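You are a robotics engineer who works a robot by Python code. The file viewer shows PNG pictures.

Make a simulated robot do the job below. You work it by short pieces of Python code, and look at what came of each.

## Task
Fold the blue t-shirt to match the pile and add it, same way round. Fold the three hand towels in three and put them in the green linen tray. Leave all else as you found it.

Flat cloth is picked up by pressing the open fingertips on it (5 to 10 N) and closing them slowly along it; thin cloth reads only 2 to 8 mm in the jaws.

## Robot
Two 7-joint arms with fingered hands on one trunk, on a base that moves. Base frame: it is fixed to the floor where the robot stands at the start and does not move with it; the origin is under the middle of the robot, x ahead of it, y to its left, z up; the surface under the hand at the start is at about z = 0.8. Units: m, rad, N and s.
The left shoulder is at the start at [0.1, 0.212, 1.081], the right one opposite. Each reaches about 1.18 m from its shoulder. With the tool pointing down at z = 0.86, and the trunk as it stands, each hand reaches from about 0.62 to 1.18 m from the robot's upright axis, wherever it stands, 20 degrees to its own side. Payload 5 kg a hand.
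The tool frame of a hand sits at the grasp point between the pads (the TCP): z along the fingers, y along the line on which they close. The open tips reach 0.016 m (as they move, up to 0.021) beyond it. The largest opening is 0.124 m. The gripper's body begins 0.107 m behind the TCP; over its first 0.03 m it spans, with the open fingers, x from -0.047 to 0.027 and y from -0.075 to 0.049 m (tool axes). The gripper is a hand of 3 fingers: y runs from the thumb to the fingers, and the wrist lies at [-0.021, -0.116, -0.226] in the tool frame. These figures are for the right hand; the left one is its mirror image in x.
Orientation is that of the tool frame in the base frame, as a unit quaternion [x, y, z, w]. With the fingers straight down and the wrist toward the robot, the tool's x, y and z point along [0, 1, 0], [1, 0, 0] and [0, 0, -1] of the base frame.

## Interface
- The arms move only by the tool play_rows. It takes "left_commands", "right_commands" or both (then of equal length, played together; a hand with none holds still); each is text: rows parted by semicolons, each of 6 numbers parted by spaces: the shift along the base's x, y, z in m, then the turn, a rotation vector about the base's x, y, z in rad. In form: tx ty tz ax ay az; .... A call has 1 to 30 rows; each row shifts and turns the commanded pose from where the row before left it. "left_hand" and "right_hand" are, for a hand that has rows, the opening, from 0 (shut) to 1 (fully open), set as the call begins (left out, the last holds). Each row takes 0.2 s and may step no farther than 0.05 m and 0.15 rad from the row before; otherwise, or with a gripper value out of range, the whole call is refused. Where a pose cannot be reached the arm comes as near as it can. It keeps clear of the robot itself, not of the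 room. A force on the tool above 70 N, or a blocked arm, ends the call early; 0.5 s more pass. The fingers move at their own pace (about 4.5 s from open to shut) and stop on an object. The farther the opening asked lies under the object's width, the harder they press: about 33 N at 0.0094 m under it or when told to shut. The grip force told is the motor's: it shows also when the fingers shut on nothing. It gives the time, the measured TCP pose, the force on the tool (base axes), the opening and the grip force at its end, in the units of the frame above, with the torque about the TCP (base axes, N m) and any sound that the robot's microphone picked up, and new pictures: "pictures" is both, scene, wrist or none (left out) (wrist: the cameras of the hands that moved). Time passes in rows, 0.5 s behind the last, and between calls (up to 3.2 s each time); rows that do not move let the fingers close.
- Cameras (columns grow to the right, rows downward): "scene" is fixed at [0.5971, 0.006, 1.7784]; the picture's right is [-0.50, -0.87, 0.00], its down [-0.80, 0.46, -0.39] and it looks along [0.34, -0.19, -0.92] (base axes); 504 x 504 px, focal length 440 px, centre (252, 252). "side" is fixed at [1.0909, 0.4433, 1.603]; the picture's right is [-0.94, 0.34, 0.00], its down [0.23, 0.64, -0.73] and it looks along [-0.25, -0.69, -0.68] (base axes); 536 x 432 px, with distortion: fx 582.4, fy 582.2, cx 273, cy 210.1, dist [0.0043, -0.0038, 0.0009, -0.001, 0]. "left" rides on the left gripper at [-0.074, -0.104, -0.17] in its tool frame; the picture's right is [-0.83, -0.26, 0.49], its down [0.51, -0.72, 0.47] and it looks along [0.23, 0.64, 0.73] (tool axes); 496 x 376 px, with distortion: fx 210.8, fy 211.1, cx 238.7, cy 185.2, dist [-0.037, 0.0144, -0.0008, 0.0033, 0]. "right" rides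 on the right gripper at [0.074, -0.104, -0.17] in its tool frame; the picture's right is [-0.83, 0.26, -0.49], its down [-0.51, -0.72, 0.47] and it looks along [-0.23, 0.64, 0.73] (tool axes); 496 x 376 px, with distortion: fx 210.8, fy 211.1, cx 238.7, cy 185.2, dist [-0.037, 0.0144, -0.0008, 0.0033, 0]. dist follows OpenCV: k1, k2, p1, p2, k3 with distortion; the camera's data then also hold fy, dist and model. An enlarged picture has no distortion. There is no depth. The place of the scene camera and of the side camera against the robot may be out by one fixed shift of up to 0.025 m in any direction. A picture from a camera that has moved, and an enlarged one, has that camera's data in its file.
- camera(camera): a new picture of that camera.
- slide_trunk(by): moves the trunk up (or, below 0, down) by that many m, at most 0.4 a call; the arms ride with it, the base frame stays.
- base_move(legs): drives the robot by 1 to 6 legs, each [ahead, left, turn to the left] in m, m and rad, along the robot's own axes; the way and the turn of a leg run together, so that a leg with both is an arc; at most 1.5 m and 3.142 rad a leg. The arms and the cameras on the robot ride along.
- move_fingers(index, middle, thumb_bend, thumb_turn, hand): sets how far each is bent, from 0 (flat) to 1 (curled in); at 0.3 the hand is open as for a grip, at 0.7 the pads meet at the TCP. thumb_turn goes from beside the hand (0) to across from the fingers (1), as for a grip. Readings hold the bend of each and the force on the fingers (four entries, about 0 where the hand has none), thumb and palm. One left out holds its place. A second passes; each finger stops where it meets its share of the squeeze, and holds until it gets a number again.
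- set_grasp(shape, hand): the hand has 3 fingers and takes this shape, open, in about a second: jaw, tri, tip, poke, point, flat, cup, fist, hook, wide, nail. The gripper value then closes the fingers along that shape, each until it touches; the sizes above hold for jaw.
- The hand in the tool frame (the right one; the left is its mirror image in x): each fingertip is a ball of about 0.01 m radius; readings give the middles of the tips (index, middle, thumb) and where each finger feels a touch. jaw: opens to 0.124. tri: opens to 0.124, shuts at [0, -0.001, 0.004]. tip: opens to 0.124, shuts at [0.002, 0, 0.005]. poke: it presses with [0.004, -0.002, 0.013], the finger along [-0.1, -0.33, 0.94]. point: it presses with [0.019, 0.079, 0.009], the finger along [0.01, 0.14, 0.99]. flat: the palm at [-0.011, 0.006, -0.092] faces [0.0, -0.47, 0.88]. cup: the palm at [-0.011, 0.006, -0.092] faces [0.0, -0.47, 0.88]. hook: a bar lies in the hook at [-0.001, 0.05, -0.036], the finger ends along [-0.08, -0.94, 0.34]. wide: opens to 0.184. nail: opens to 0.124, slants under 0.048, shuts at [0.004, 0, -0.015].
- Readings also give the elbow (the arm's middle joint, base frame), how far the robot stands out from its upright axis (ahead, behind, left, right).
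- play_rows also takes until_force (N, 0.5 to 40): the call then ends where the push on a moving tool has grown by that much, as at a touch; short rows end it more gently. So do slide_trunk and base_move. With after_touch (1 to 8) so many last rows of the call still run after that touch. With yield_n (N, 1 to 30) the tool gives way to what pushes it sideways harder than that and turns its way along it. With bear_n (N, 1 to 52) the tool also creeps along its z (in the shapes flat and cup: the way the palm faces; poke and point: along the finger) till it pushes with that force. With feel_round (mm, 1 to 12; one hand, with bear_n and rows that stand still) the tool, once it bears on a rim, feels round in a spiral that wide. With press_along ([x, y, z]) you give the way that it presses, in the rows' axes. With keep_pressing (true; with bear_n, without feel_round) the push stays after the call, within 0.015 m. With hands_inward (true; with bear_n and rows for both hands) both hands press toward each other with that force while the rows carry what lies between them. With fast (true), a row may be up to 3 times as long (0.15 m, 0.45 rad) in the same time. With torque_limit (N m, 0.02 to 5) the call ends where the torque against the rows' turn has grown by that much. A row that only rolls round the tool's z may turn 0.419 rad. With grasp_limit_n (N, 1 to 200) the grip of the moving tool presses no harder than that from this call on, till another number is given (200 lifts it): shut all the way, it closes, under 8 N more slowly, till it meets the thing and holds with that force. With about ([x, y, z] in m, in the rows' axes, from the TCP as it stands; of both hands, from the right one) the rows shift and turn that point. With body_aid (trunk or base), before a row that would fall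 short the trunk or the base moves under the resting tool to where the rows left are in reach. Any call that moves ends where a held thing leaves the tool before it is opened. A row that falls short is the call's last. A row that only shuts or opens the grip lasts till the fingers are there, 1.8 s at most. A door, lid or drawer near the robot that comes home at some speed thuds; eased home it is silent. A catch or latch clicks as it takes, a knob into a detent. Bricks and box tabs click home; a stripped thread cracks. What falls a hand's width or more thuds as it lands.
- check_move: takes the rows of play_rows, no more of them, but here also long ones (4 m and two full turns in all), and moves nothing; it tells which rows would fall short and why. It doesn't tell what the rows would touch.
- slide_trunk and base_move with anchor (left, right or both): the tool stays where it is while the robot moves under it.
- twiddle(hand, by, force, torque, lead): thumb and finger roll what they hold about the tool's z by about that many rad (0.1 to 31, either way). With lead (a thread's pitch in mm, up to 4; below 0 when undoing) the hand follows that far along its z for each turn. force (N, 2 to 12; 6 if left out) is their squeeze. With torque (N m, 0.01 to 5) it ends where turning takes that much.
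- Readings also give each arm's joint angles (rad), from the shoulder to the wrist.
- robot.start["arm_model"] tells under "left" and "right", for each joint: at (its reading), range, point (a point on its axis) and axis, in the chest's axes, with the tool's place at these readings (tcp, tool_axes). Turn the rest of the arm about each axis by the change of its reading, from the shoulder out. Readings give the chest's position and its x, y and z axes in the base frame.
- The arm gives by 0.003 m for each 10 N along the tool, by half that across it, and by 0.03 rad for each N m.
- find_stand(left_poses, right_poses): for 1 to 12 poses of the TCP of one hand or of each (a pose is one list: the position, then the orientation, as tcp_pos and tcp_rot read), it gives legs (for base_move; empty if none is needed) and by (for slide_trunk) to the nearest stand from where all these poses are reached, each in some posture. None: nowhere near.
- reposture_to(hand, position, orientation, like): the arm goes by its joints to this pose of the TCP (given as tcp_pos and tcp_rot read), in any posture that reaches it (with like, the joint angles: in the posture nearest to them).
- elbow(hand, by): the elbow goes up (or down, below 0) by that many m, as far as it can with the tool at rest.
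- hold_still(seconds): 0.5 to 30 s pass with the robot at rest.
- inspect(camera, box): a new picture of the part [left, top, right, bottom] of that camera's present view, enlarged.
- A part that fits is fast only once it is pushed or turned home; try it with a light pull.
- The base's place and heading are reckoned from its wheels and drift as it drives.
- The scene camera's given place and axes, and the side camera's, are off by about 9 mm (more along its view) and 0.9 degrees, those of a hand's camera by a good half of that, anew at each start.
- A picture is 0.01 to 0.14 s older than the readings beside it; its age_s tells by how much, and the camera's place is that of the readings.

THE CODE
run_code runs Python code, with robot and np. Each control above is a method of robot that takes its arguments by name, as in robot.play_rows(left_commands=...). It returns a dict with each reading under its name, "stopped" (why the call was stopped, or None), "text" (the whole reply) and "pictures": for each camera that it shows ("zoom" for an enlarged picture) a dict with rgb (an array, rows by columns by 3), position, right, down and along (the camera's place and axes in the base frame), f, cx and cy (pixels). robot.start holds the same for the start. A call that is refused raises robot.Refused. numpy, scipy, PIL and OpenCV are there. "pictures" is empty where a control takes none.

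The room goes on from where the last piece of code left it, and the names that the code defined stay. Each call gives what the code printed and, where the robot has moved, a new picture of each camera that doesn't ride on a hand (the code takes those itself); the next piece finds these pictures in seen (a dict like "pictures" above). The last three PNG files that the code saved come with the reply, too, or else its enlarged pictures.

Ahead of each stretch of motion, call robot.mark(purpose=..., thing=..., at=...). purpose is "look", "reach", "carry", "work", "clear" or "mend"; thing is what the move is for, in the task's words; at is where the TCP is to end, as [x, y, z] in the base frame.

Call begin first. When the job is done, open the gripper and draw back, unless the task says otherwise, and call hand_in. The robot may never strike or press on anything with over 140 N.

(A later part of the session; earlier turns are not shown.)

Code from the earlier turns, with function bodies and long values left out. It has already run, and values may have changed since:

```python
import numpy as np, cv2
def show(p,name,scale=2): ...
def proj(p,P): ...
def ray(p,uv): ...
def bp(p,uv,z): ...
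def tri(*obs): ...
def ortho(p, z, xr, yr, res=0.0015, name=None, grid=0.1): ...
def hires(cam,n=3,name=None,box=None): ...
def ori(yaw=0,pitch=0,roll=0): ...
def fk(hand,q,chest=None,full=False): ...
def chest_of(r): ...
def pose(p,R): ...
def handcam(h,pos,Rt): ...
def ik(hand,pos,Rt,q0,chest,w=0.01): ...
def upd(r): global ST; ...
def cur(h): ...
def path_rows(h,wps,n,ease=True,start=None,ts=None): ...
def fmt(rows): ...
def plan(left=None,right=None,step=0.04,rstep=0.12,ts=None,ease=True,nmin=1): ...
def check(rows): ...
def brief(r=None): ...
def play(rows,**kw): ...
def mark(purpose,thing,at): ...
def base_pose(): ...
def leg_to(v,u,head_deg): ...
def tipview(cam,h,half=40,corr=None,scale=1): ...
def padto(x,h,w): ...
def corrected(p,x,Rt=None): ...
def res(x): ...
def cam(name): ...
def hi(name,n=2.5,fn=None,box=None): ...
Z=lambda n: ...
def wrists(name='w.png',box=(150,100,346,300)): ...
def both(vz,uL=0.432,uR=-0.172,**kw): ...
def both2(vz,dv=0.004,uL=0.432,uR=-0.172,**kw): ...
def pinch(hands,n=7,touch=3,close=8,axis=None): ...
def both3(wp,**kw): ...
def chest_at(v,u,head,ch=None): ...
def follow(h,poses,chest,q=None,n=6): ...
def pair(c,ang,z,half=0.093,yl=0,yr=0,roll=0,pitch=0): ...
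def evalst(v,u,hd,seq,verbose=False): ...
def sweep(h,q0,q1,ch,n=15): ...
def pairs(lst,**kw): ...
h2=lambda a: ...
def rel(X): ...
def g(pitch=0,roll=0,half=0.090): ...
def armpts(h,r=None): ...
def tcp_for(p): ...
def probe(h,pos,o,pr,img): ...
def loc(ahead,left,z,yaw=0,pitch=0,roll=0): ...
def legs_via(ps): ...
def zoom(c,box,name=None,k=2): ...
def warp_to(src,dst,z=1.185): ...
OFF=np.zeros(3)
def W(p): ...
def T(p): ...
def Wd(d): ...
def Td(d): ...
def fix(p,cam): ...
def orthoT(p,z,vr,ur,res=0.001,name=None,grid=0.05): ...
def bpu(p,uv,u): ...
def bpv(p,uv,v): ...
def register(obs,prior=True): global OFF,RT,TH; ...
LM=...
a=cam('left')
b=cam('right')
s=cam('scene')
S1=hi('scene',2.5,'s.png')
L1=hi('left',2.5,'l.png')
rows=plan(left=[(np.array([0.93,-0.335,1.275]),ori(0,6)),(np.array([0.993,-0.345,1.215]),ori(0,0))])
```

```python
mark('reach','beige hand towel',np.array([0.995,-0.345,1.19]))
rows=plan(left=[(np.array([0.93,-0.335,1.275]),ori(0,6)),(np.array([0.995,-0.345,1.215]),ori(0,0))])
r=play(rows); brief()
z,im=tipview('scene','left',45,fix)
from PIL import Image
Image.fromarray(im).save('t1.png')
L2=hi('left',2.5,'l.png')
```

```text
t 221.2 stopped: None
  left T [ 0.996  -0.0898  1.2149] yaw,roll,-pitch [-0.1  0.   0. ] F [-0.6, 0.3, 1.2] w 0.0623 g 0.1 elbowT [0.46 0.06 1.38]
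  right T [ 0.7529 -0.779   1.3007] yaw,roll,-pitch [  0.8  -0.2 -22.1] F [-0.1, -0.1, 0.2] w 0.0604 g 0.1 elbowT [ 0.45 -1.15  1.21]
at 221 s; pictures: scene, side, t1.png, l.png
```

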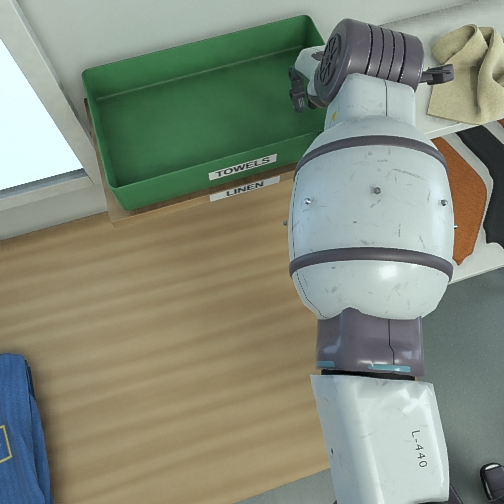

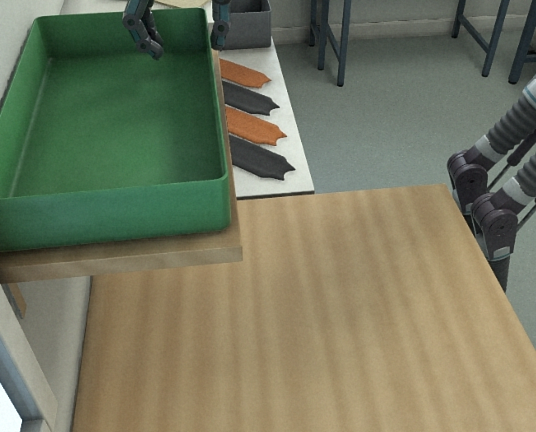

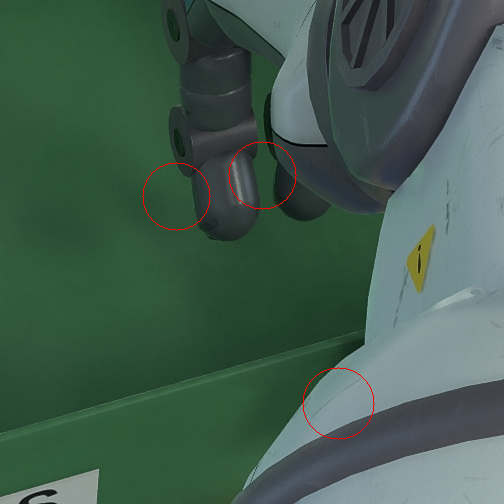

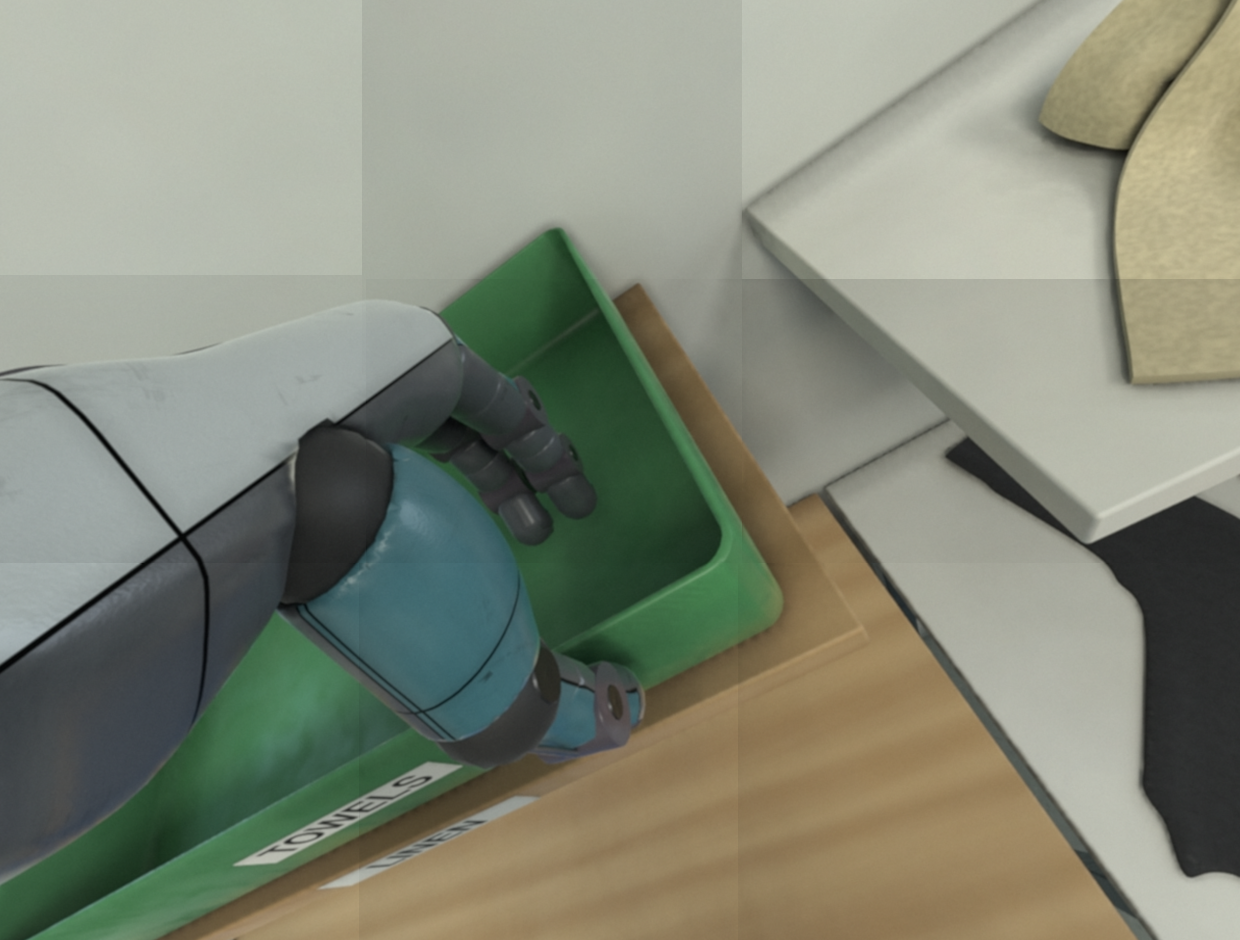

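```python
S2=hi('scene',2.5)
a=S1['rgb'].astype(float); b=S2['rgb'].astype(float)
from PIL import Image
d=np.clip(128+2*(cv2.GaussianBlur(b,(0,0),1)-cv2.GaussianBlur(a,(0,0),1)),0,255).astype(np.uint8)
Image.fromarray(d[:650]).save('d.png')
print(LM)
```

```text
{'wshelf FL': array([ 0.946, -0.266,  1.163]), 'lshelf FR': array([ 0.946, -0.183,  1.163]), 'lshelf FL': array([0.951, 0.252, 1.164]), 'table BR': array([ 1.195, -0.226,  0.8  ]), 'table FR': array([ 0.484, -0.224,  0.8  ]), 'wtable FL': array([ 0.761, -0.239,  0.797]), 'sock1 toe': array([ 0.7909, -0.3115,  0.8   ]), 'sock2 toe': array([ 0.7895, -0.4344,  0.8   ]), 'sock1 cuff': array([ 1.1735, -0.4345,  0.8   ]), 'beige': array([ 0.974 , -0.3011,  1.17  ])}
at 221 s; pictures: d.png
```

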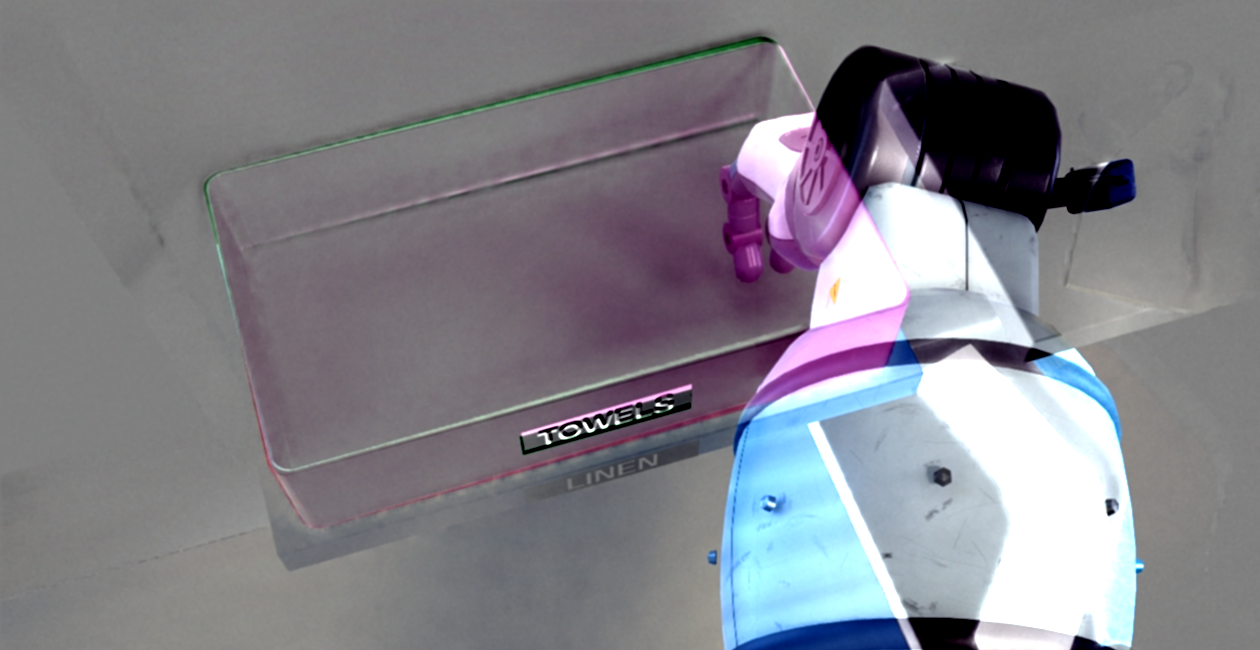

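```python
obs=[(L2,np.array([1097,515.]),LM['wshelf FL']),(L2,np.array([861,627.]),LM['lshelf FR']),(L2,np.array([818,495.]),LM['table BR']),(L2,np.array([1132,378.]),LM['beige'])]
for p,uv,P in obs: print(uv, proj(p,W(P)).round(0), T(bp(p,uv,P[2])).round(3), P)
# older picture L1
for k,uv in (('wshelf FL',(646,532)),('lshelf FR',(571,575)),('table BR',(728,605)),('beige',(671,483)),('sock1 toe',(934,895)),('sock2 toe',(1086,847))):
    print(k,uv,proj(L1,W(LM[k])).round(0))
    obs.append((L1,np.array(uv,float),LM[k]))
register(obs)
brief()
z,im=tipview('scene','left',45,fix)
Image.fromarray(im).save('t1.png')
```

```text
[1097.  515.] [1148.  520.] [ 0.954 -0.257  1.163] [ 0.946 -0.266  1.163]
[861. 627.] [898. 631.] [ 0.952 -0.173  1.163] [ 0.946 -0.183  1.163]
[818. 495.] [821. 490.] [ 1.191 -0.22   0.8  ] [ 1.195 -0.226  0.8  ]
[1132.  378.] [1189.  393.] [ 0.987 -0.295  1.17 ] [ 0.974  -0.3011  1.17  ]
wshelf FL (646, 532) [650. 527.]
lshelf FR (571, 575) [568. 572.]
table BR (728, 605) [724. 596.]
beige (671, 483) [676. 483.]
sock1 toe (934, 895) [935. 889.]
sock2 toe (1086, 847) [1088.  844.]
reg -0.14 [0.0014 0.0061] res mm [ 11.   3.   9.   3.  -1.  -4.  14.   7.  -1.  -2.  -6.  -1. -10. -12.   1.   2.  -4.  -4.  -4.  -1.]
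t 221.2 stopped: None
  left T [ 0.9953 -0.0941  1.2149] yaw,roll,-pitch [0. 0. 0.] F [-0.6, 0.3, 1.2] w 0.0623 g 0.1 elbowT [0.46 0.05 1.38]
  right T [ 0.7538 -0.7838  1.3007] yaw,roll,-pitch [  0.9  -0.2 -22.1] F [-0.1, -0.1, 0.2] w 0.0604 g 0.1 elbowT [ 0.45 -1.15  1.21]
at 221 s; pictures: t1.png
```

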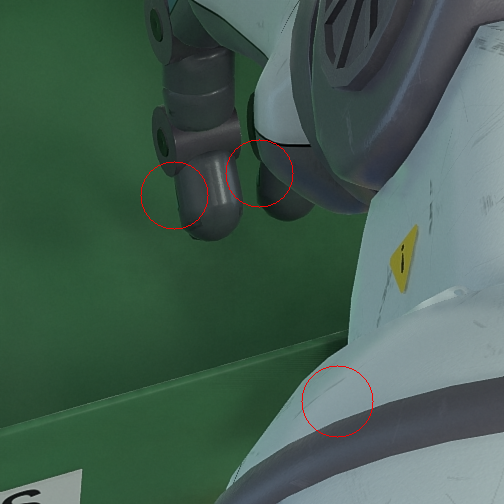

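```python
OFF=OFF+Wd(np.array([0.007,0.008,0]))
p=T(cur('left')[0]); print(p)
mark('mend','beige hand towel',W([0.997,-0.345,1.215]))
rows=plan(left=[(W([p[0]-0.002,p[1]-0.005,1.275]),ori(0,0)),(W([0.99,-0.2,1.295]),ori(0,0)),(W([0.997,-0.335,1.265]),ori(0,0)),(W([0.997,-0.345,1.215]),ori(0,0))])
X=T(cur('left')[0]+np.cumsum(rows['left'][:,:3],0)); print(X.round(3))
print(check(rows))
```

```text
[ 0.9883 -0.1021  1.2149]
[[ 0.988 -0.102  1.225]
 [ 0.988 -0.103  1.249]
 [ 0.986 -0.107  1.275]
 [ 0.986 -0.126  1.285]
 [ 0.988 -0.164  1.292]
 [ 0.99  -0.201  1.295]
 [ 0.992 -0.236  1.293]
 [ 0.994 -0.275  1.288]
 [ 0.996 -0.309  1.279]
 [ 0.997 -0.332  1.268]
 [ 0.997 -0.341  1.247]
 [ 0.997 -0.345  1.225]
 [ 0.997 -0.345  1.215]]
every row is in reach
left fingertips at the last pose, as now bent (base frame): [[0.974, -0.6, 1.21], [0.98, -0.575, 1.21], [0.896, -0.568, 1.212]]
at 221 s; pictures: scene, side
```

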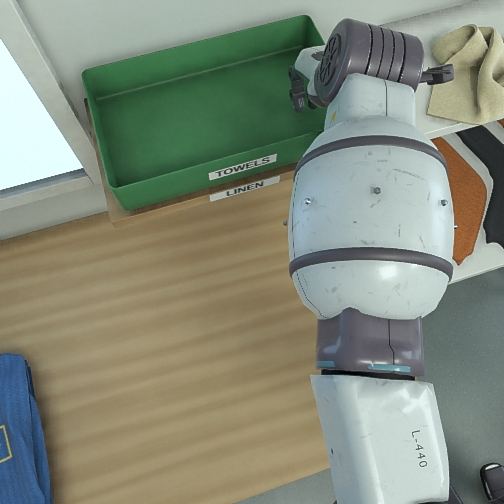

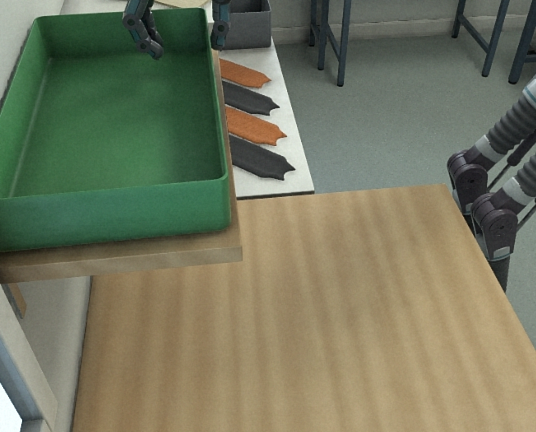

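```python
r=play(rows); brief()
L3=hi('left',2.5,'l.png')
z,im=tipview('scene','left',45,fix)
Image.fromarray(im).save('t1.png')
```

```text
t 224.3 stopped: None
  left T [ 0.9972 -0.3453  1.2146] yaw,roll,-pitch [0.2 0.2 0. ] F [-0.3, -0.2, 0.6] w 0.0616 g 0.2 elbowT [ 0.54 -0.05  1.42]
  right T [ 0.7469 -0.792   1.3008] yaw,roll,-pitch [  0.9  -0.2 -22.1] F [-0.1, -0.2, 0.0] w 0.0604 g 0.1 elbowT [ 0.44 -1.16  1.21]
at 224 s; pictures: scene, side, l.png, t1.png
```

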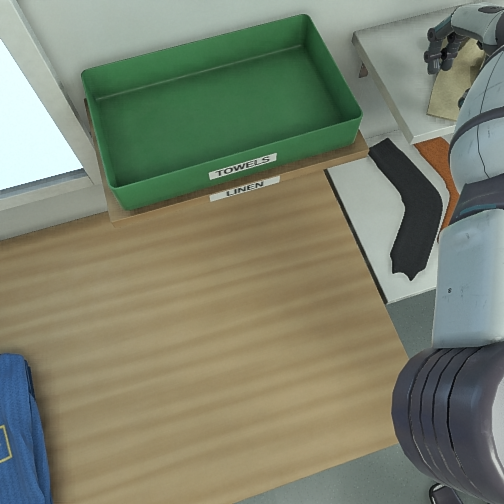

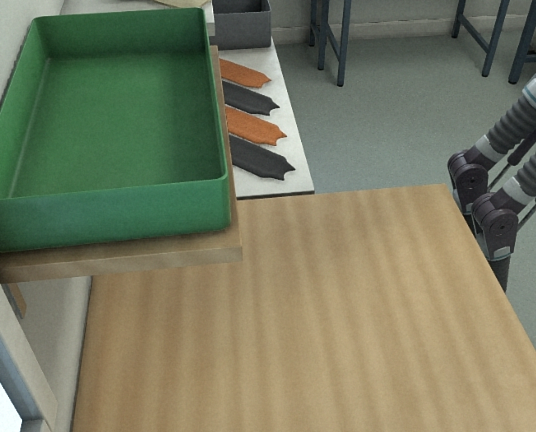

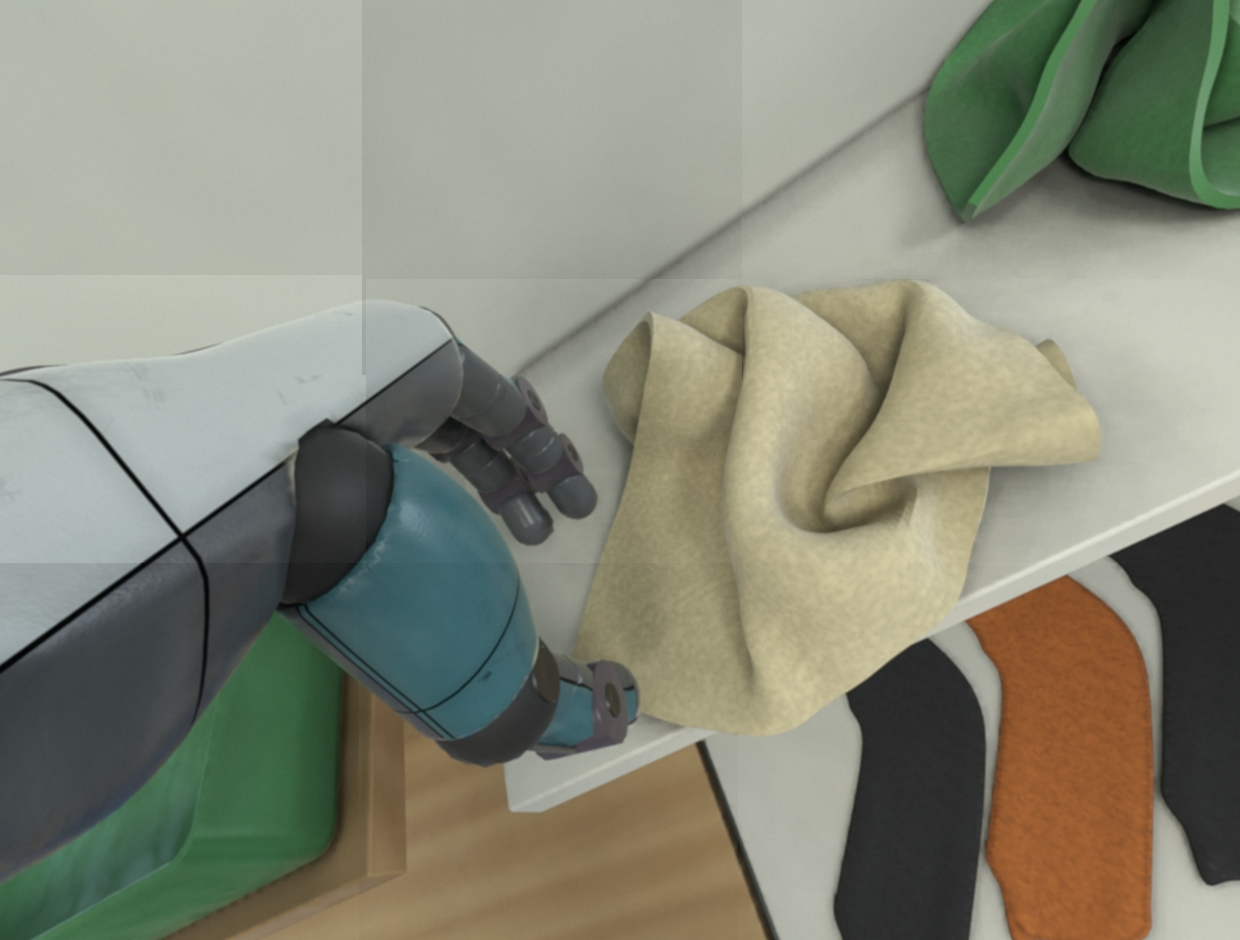

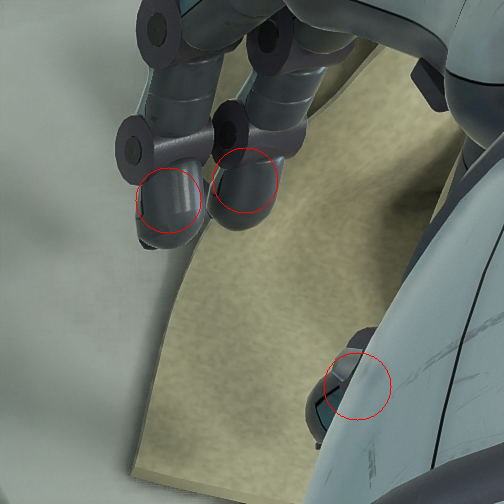

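```python
mark('reach','beige hand towel',W([0.995,-0.357,1.183]))
r=play(plan(left=[(W([0.995,-0.357,1.192]),ori(0,0))]))
r=pinch(['left'],n=7,touch=4)
print(r['text'][:1500])
L4=hi('left',2.5,'l.png')
z,im=tipview('scene','left',45,fix)
Image.fromarray(im).save('t1.png')
```

```text
touch [('left', array([ 0.9943, -0.3566,  1.1843]), [0.6, -0.5, 4.2])]
pinch [('left', array([ 0.9942, -0.3565,  1.1847]), [-0.9, 1.1, 8.2], 0.0, 33.0)]
time_s: 230.8
left_tcp_pos: [0.932, -0.5899, 1.1847]
left_tcp_rot: [0.797, 0.604, 0.001, 0.001]
left_ft_force: [-0.9, 1.1, 8.2]
left_mean force: [-0.37, 0.18, 6.58]
left_torque: [0.1, 0.08, 0.01]
left_grip_width: 0.0
left_grasp_force: 33.0
left_shape: jaw
left_bend: [0.68, 0.71, 0.69, 1.0]
left_finger forces: [0.0, 0.0, 0.0, 0.0, 0.1, 0.0]
left_fingertips: [[-0.0079, 0.0061, 0.0051], [0.0168, 0.0039, 0.0062], [0.0003, -0.0162, 0.0054]]
left_joint angles: [2.337, 0.703, -1.84, 1.548, 1.347, -1.114, 0.913]
left_elbow: [0.581, -0.17, 1.4102]
right_tcp_pos: [0.5752, -0.942, 1.3015]
right_tcp_rot: [0.777, 0.599, 0.117, 0.154]
right_ft_force: [-0.3, -0.1, 0.1]
right_mean force: [-0.39, -0.1, 0.05]
right_torque: [0.01, -0.03, 0.03]
right_grip_width: 0.0604
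right_grasp_force: 0.1
right_shape: jaw
right_bend: [0.5, 0.5, 0.52, 1.0]
right_finger forces: [0.0, 0.1, 0.0, 0.1, 0.0, 0.0]
right_fingertips: [[0.0085, 0.041, 0.0047], [-0.016, 0.0401, 0.0051], [0.0005, -0.0419, 0.0039]]
right_joint angles: [1.581, 1.051, -0.572, 2.372, 0.932, -1.684, 0.951]
right_elbow: [0.1831, -1.215, 1.2119]
left joints allow a turn about the tool's z of: [2.269, -2.269]
trunk travel left (down, up): [-0.472, 0.092]
robot x, y, heading: [0.0448, -0.5404, -0.258]
stands out: [0.93, 0.26, 0.59, 0.71]
chest position: [0.0828, -0.5501, 1.29]
chest axes: [[0.889, -0.2345, -0.3934], [0.255, 0.9669, 0.0], [0.3804, -0.1003, 0.9194]]
at 231 s; pictures: scene, side, l.png, t1.png
```

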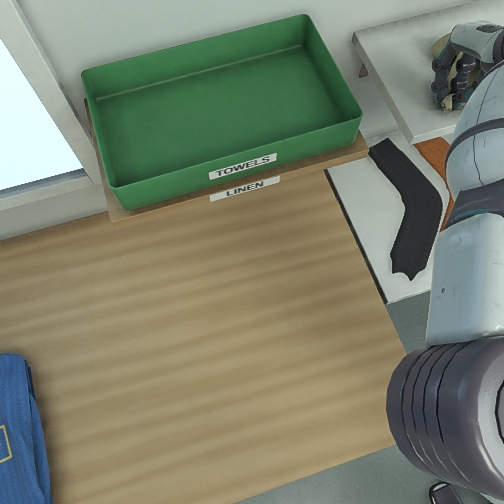

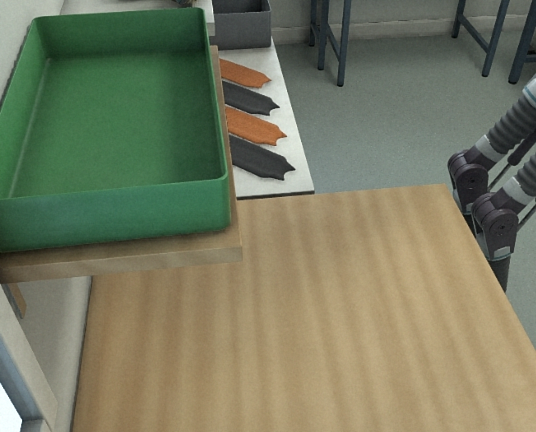

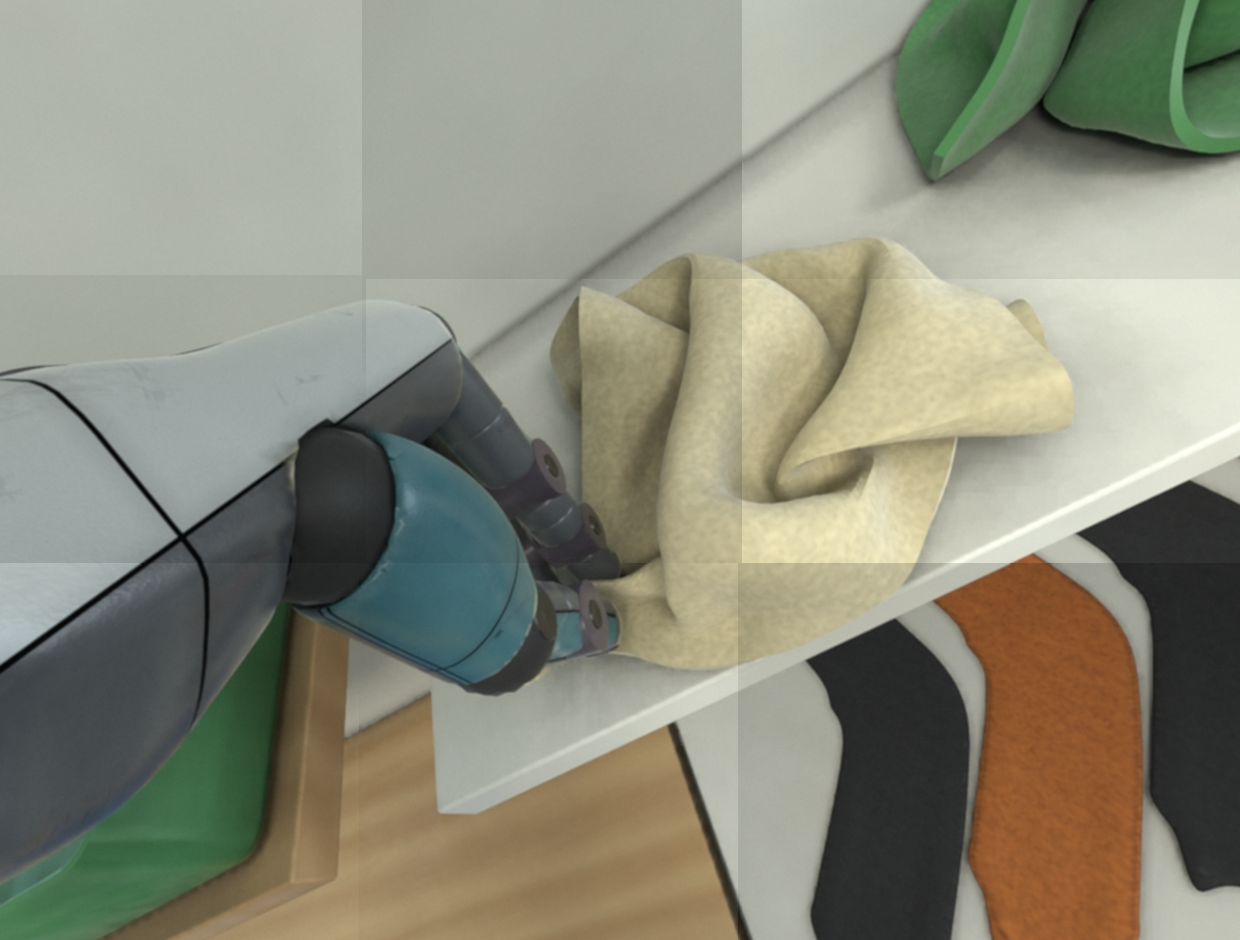

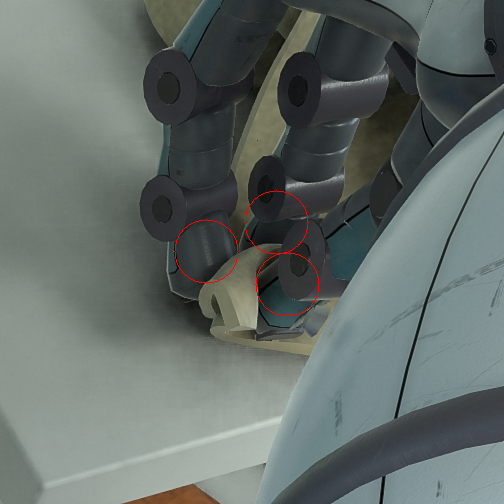

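```python
rows=plan(left=[(W([0.995,-0.362,1.25]),ori(0,0)),(W([0.99,-0.39,1.40]),ori(0,12)),(W([0.95,-0.39,1.52]),ori(0,28)),(W([0.82,-0.36,1.53]),ori(0,30))],step=0.035)
print(len(rows['left']),check(rows))
```

```text
20 every row is in reach
left fingertips at the last pose, as now bent (base frame): [[0.769, -0.557, 1.523], [0.774, -0.532, 1.522], [0.752, -0.544, 1.513]]
at 231 s; pictures: scene, side
```

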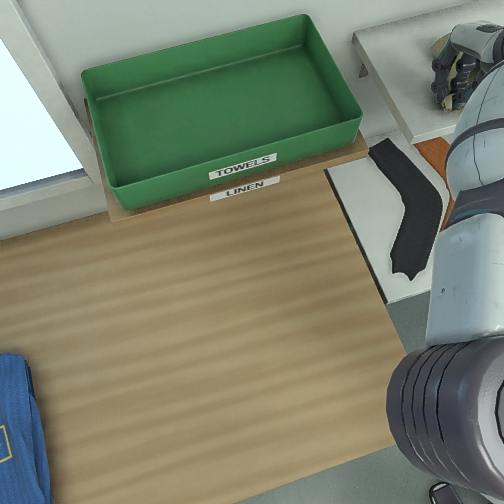

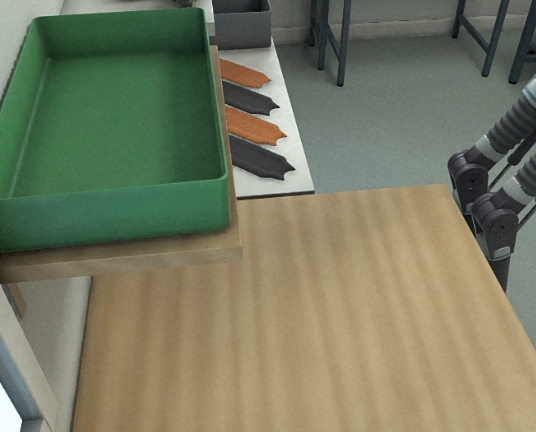

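```python
mark('carry','beige hand towel',W([0.82,-0.36,1.53]))
r=play(rows); brief()
R1=hi('right',2.5,'r.png')
L5=hi('left',2.5,'l.png')
```

```text
t 235.8 stopped: None
  left T [ 0.8207 -0.3607  1.5254] yaw,roll,-pitch [ -0.3  -0.1 -29.6] F [-0.6, -0.5, 0.2] w 0.0 g 33.3 elbowT [0.43 0.02 1.48]
  right T [ 0.7471 -0.792   1.3006] yaw,roll,-pitch [  0.9  -0.2 -22.2] F [-0.3, -0.3, 0.3] w 0.0604 g 0.0 elbowT [ 0.44 -1.16  1.21]
at 239 s; pictures: scene, side, r.png, l.png
```

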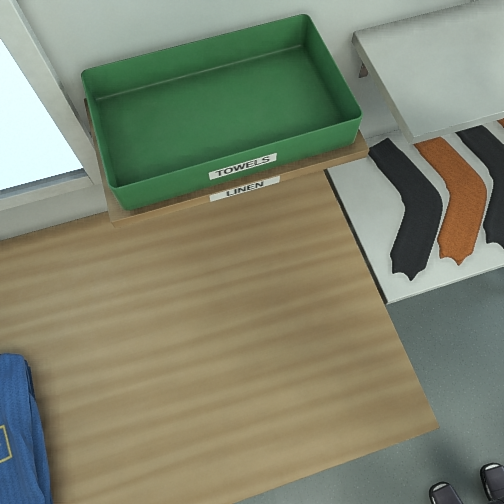

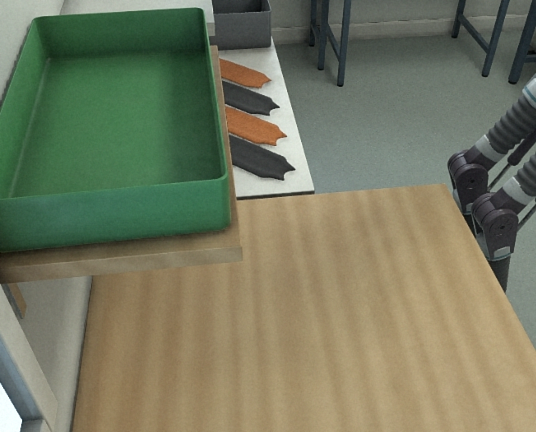

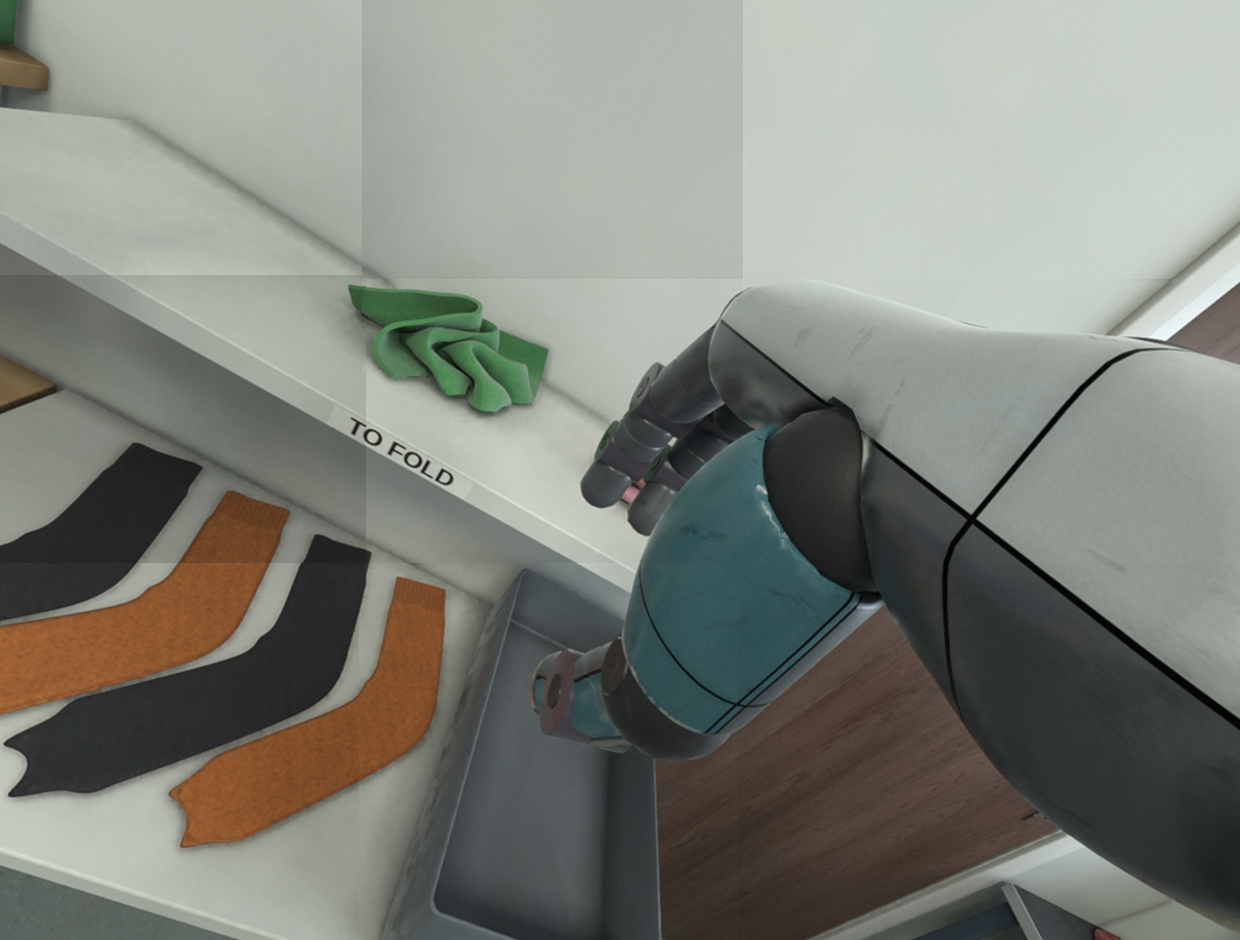

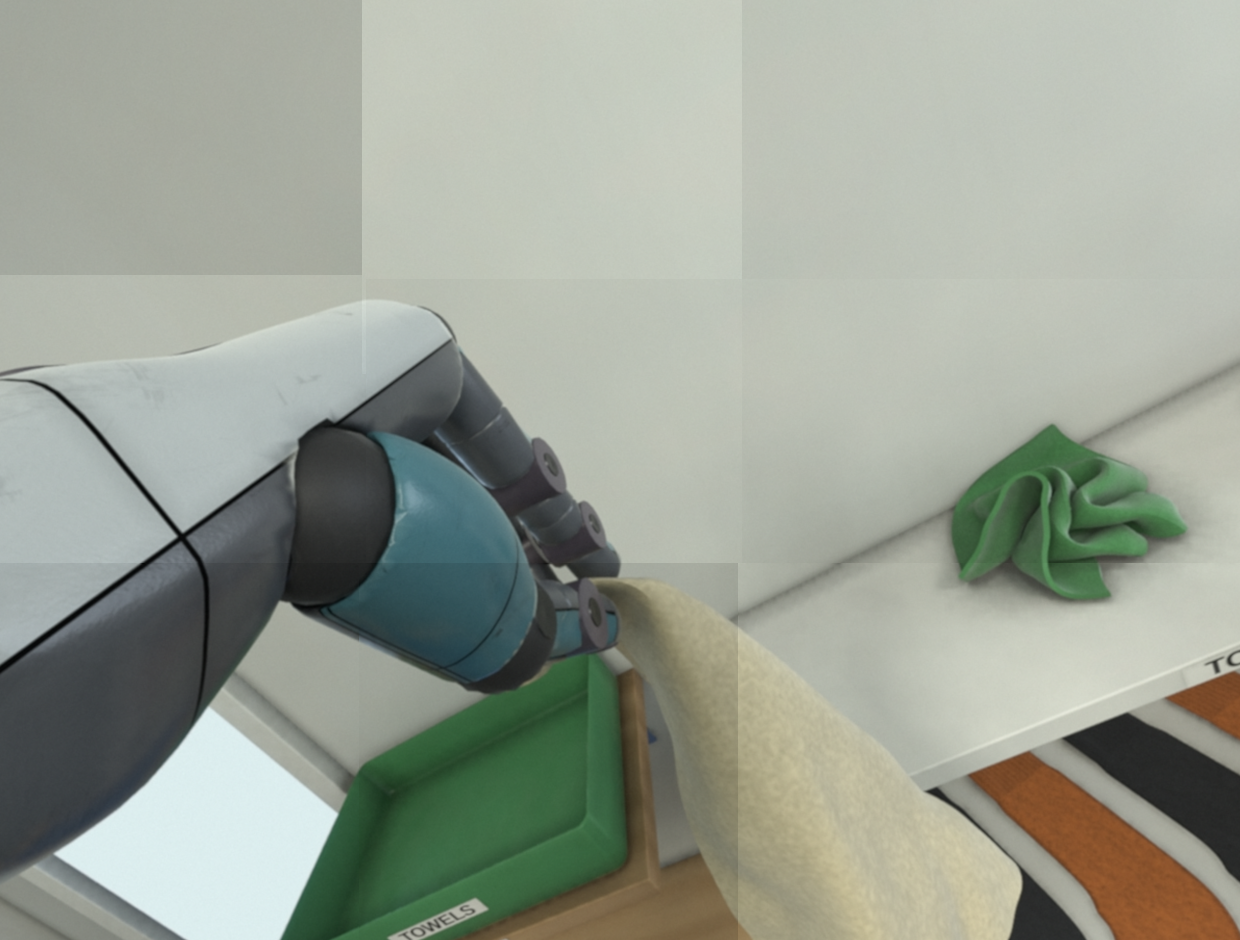

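```python
print(T(S1['position']), base_pose())
legs=legs_via([(-0.07,0.08,0)]); print(legs)
(v,u),hd=base_pose()
mark('carry','beige hand towel',W([0.617,0.25,1.525]))
r=upd(robot.base_move(legs=legs)); brief(); print(base_pose())
S3=hi('scene',2,'s.png'); D3=hi('side',2,'d.png'); R3=hi('right',2,'r.png')
```

```text
[0.5788 0.1225 1.7735] (array([ 0.1267, -0.5491]), np.float64(0.9289688820937467))
[[-0.19162675696759607, 0.6306412284054321, -0.016213565641106875]]
t 244.5 stopped: None
  left T [0.6207 0.2348 1.526 ] yaw,roll,-pitch [ -0.8  -0.2 -29.8] F [-0.4, -0.5, 0.3] w 0.0 g 33.2 elbowT [0.23 0.62 1.48]
  right T [ 0.5445 -0.1962  1.3012] yaw,roll,-pitch [  0.5  -0.3 -22.2] F [-0.2, 0.1, 0.1] w 0.0604 g 0.0 elbowT [ 0.24 -0.56  1.21]
(array([-0.0753,  0.0491]), np.float64(0.24141952793675828))
at 249 s; pictures: scene, side, s.png, d.png, r.png
```

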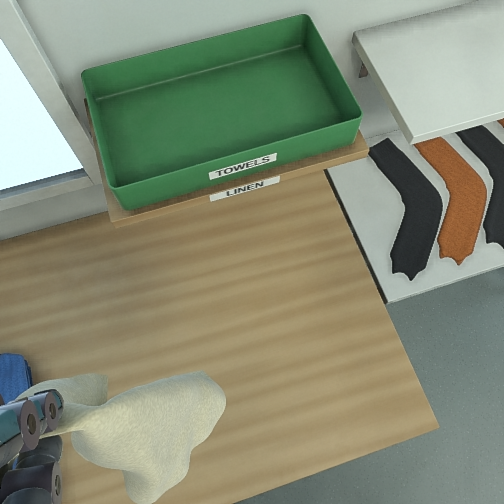

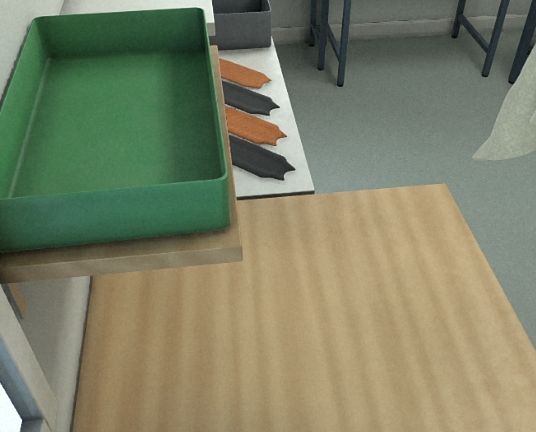

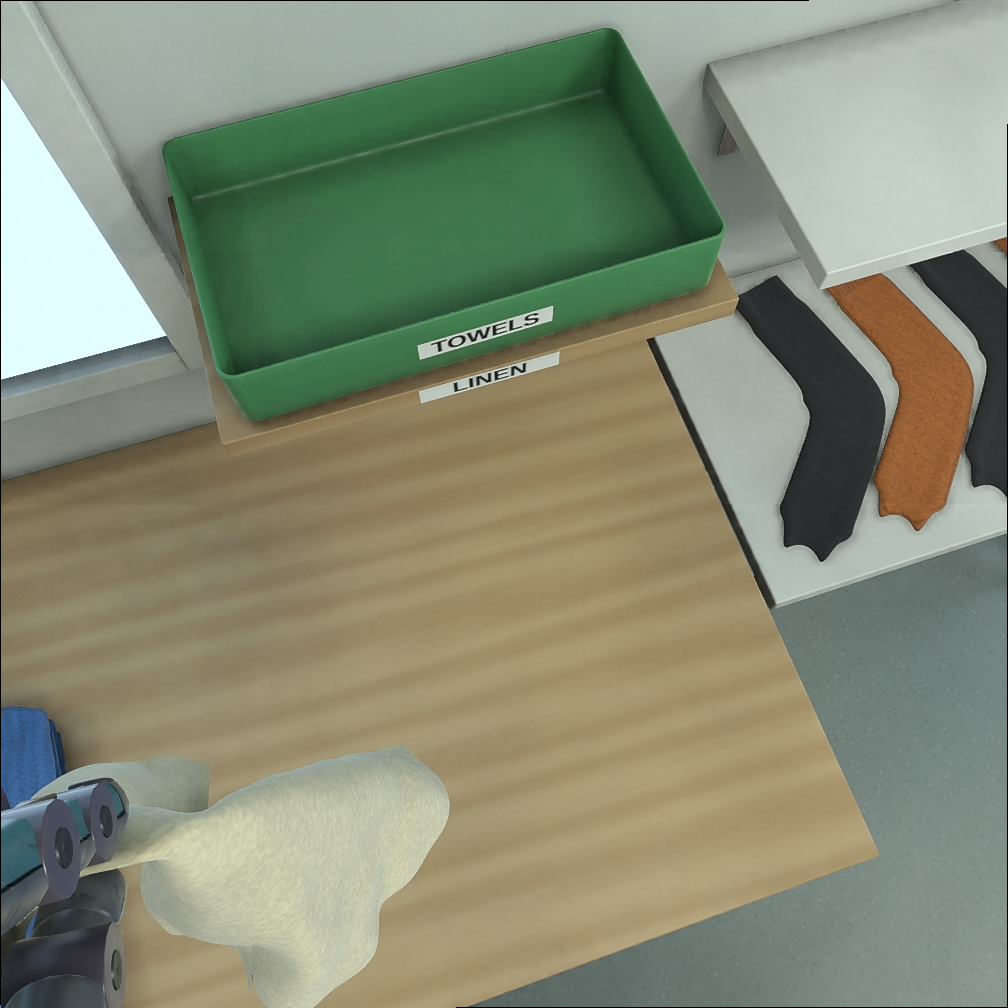

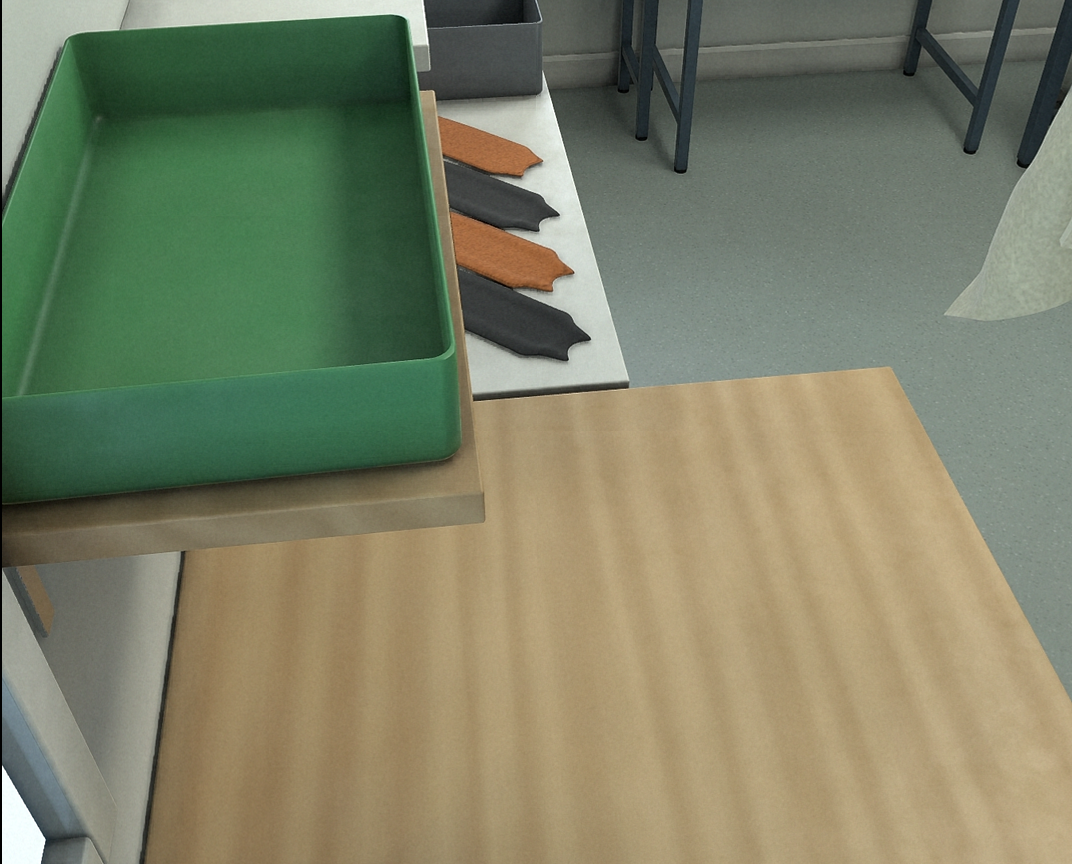

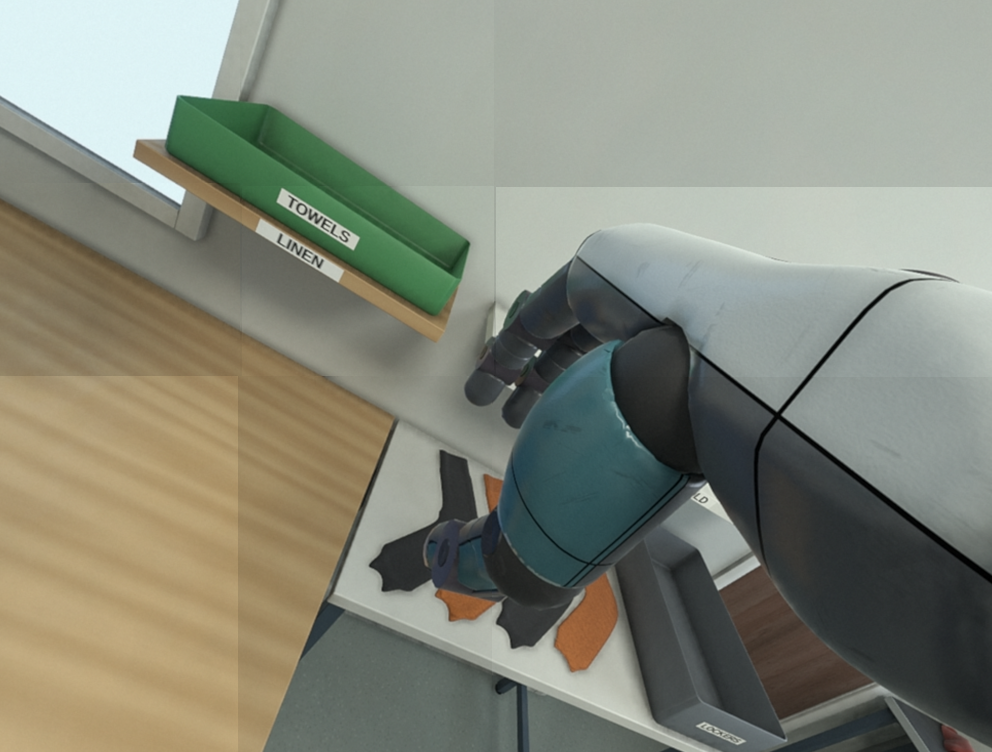

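```python
obs=[]
for k,uv in (('lshelf FL',(136,141)),('lshelf FR',(443,326)),('table BR',(396,420)),('wtable FL',(333,594)),('sock1 toe',(370,566))):
    print(k,uv,proj(R3,W(LM[k])).round(0)); obs.append((R3,np.array(uv,float),LM[k]))
register(obs); brief()
S3=hi('scene',2); D3=hi('side',2)
x=tri((S3,np.array([407,747.])),(D3,np.array([945,315.]))); print(x, T(x[0] if isinstance(x,tuple) else x))
z,im=tipview('scene','left',60,fix); Image.fromarray(im).save('t1.png')
L6=hi('left',2,'l.png')
```

```text
lshelf FL (136, 141) [136. 136.]
lshelf FR (443, 326) [436. 328.]
table BR (396, 420) [388. 411.]
wtable FL (333, 594) [321. 585.]
sock1 toe (370, 566) [372. 585.]
reg -0.1 [-0.0093 -0.0069] res mm [  6.   1.  -2.  12. -11. -10. -10.  -2.  10.  41.]
t 244.5 stopped: None
  left T [0.6274 0.2453 1.526 ] yaw,roll,-pitch [ -0.7  -0.2 -29.8] F [-0.4, -0.5, 0.3] w 0.0 g 33.2 elbowT [0.24 0.63 1.48]
  right T [ 0.552  -0.1858  1.3012] yaw,roll,-pitch [  0.6  -0.3 -22.2] F [-0.2, 0.1, 0.1] w 0.0604 g 0.0 elbowT [ 0.24 -0.55  1.21]
(array([ 0.7657, -0.0012,  1.1894]), [0.0026, 0.0026]) [0.6815 0.1758 1.1894]
at 249 s; pictures: t1.png, l.png
```

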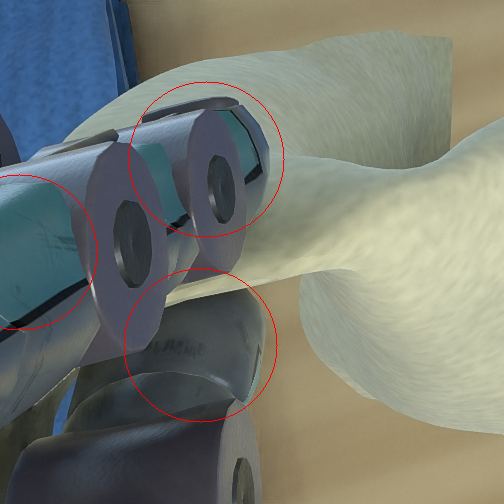

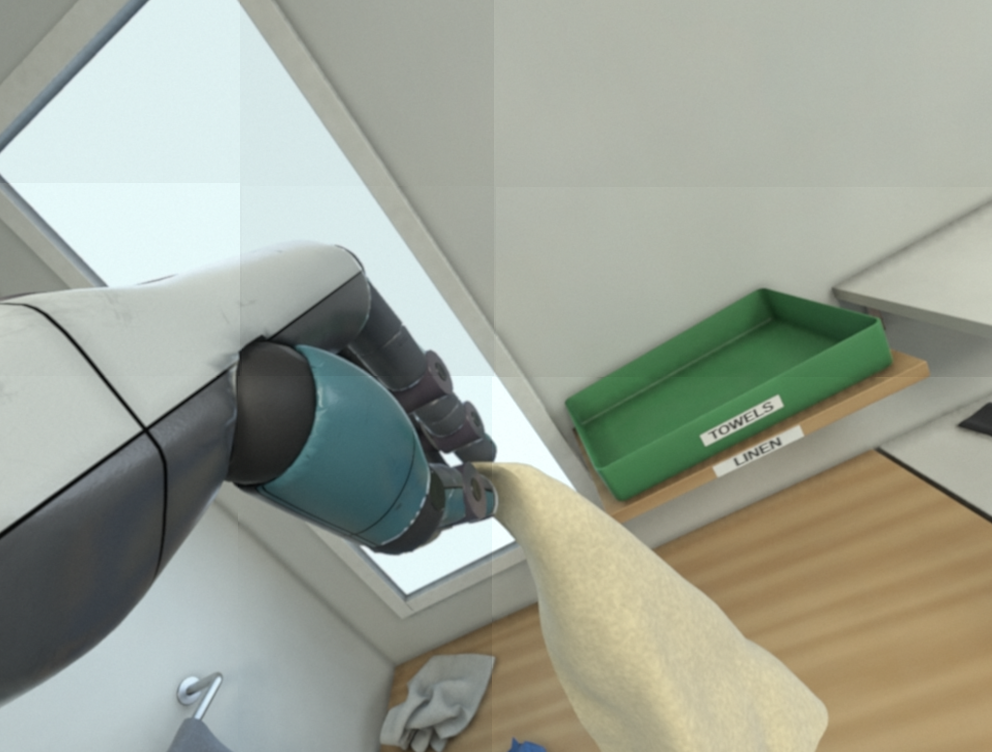

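```python
rows=plan(left=[(W([0.68,0.20,1.36]),ori(0,14)),(W([0.71,0.16,1.185]),ori(0,0))],right=[(W([0.59,-0.17,1.18]),ori(20,18)),(W([0.62,-0.14,1.06]),ori(40,15))])
print(len(rows['left']),check(rows))
```

```text
12 every row is in reach
left fingertips at the last pose, as now bent (base frame): [[0.794, -0.035, 1.179], [0.798, -0.01, 1.179], [0.775, -0.022, 1.181]]
right fingertips at the last pose, as now bent (base frame): [[0.654, -0.264, 1.065], [0.664, -0.288, 1.065], [0.584, -0.306, 1.046]]
at 249 s; pictures: scene, side
```

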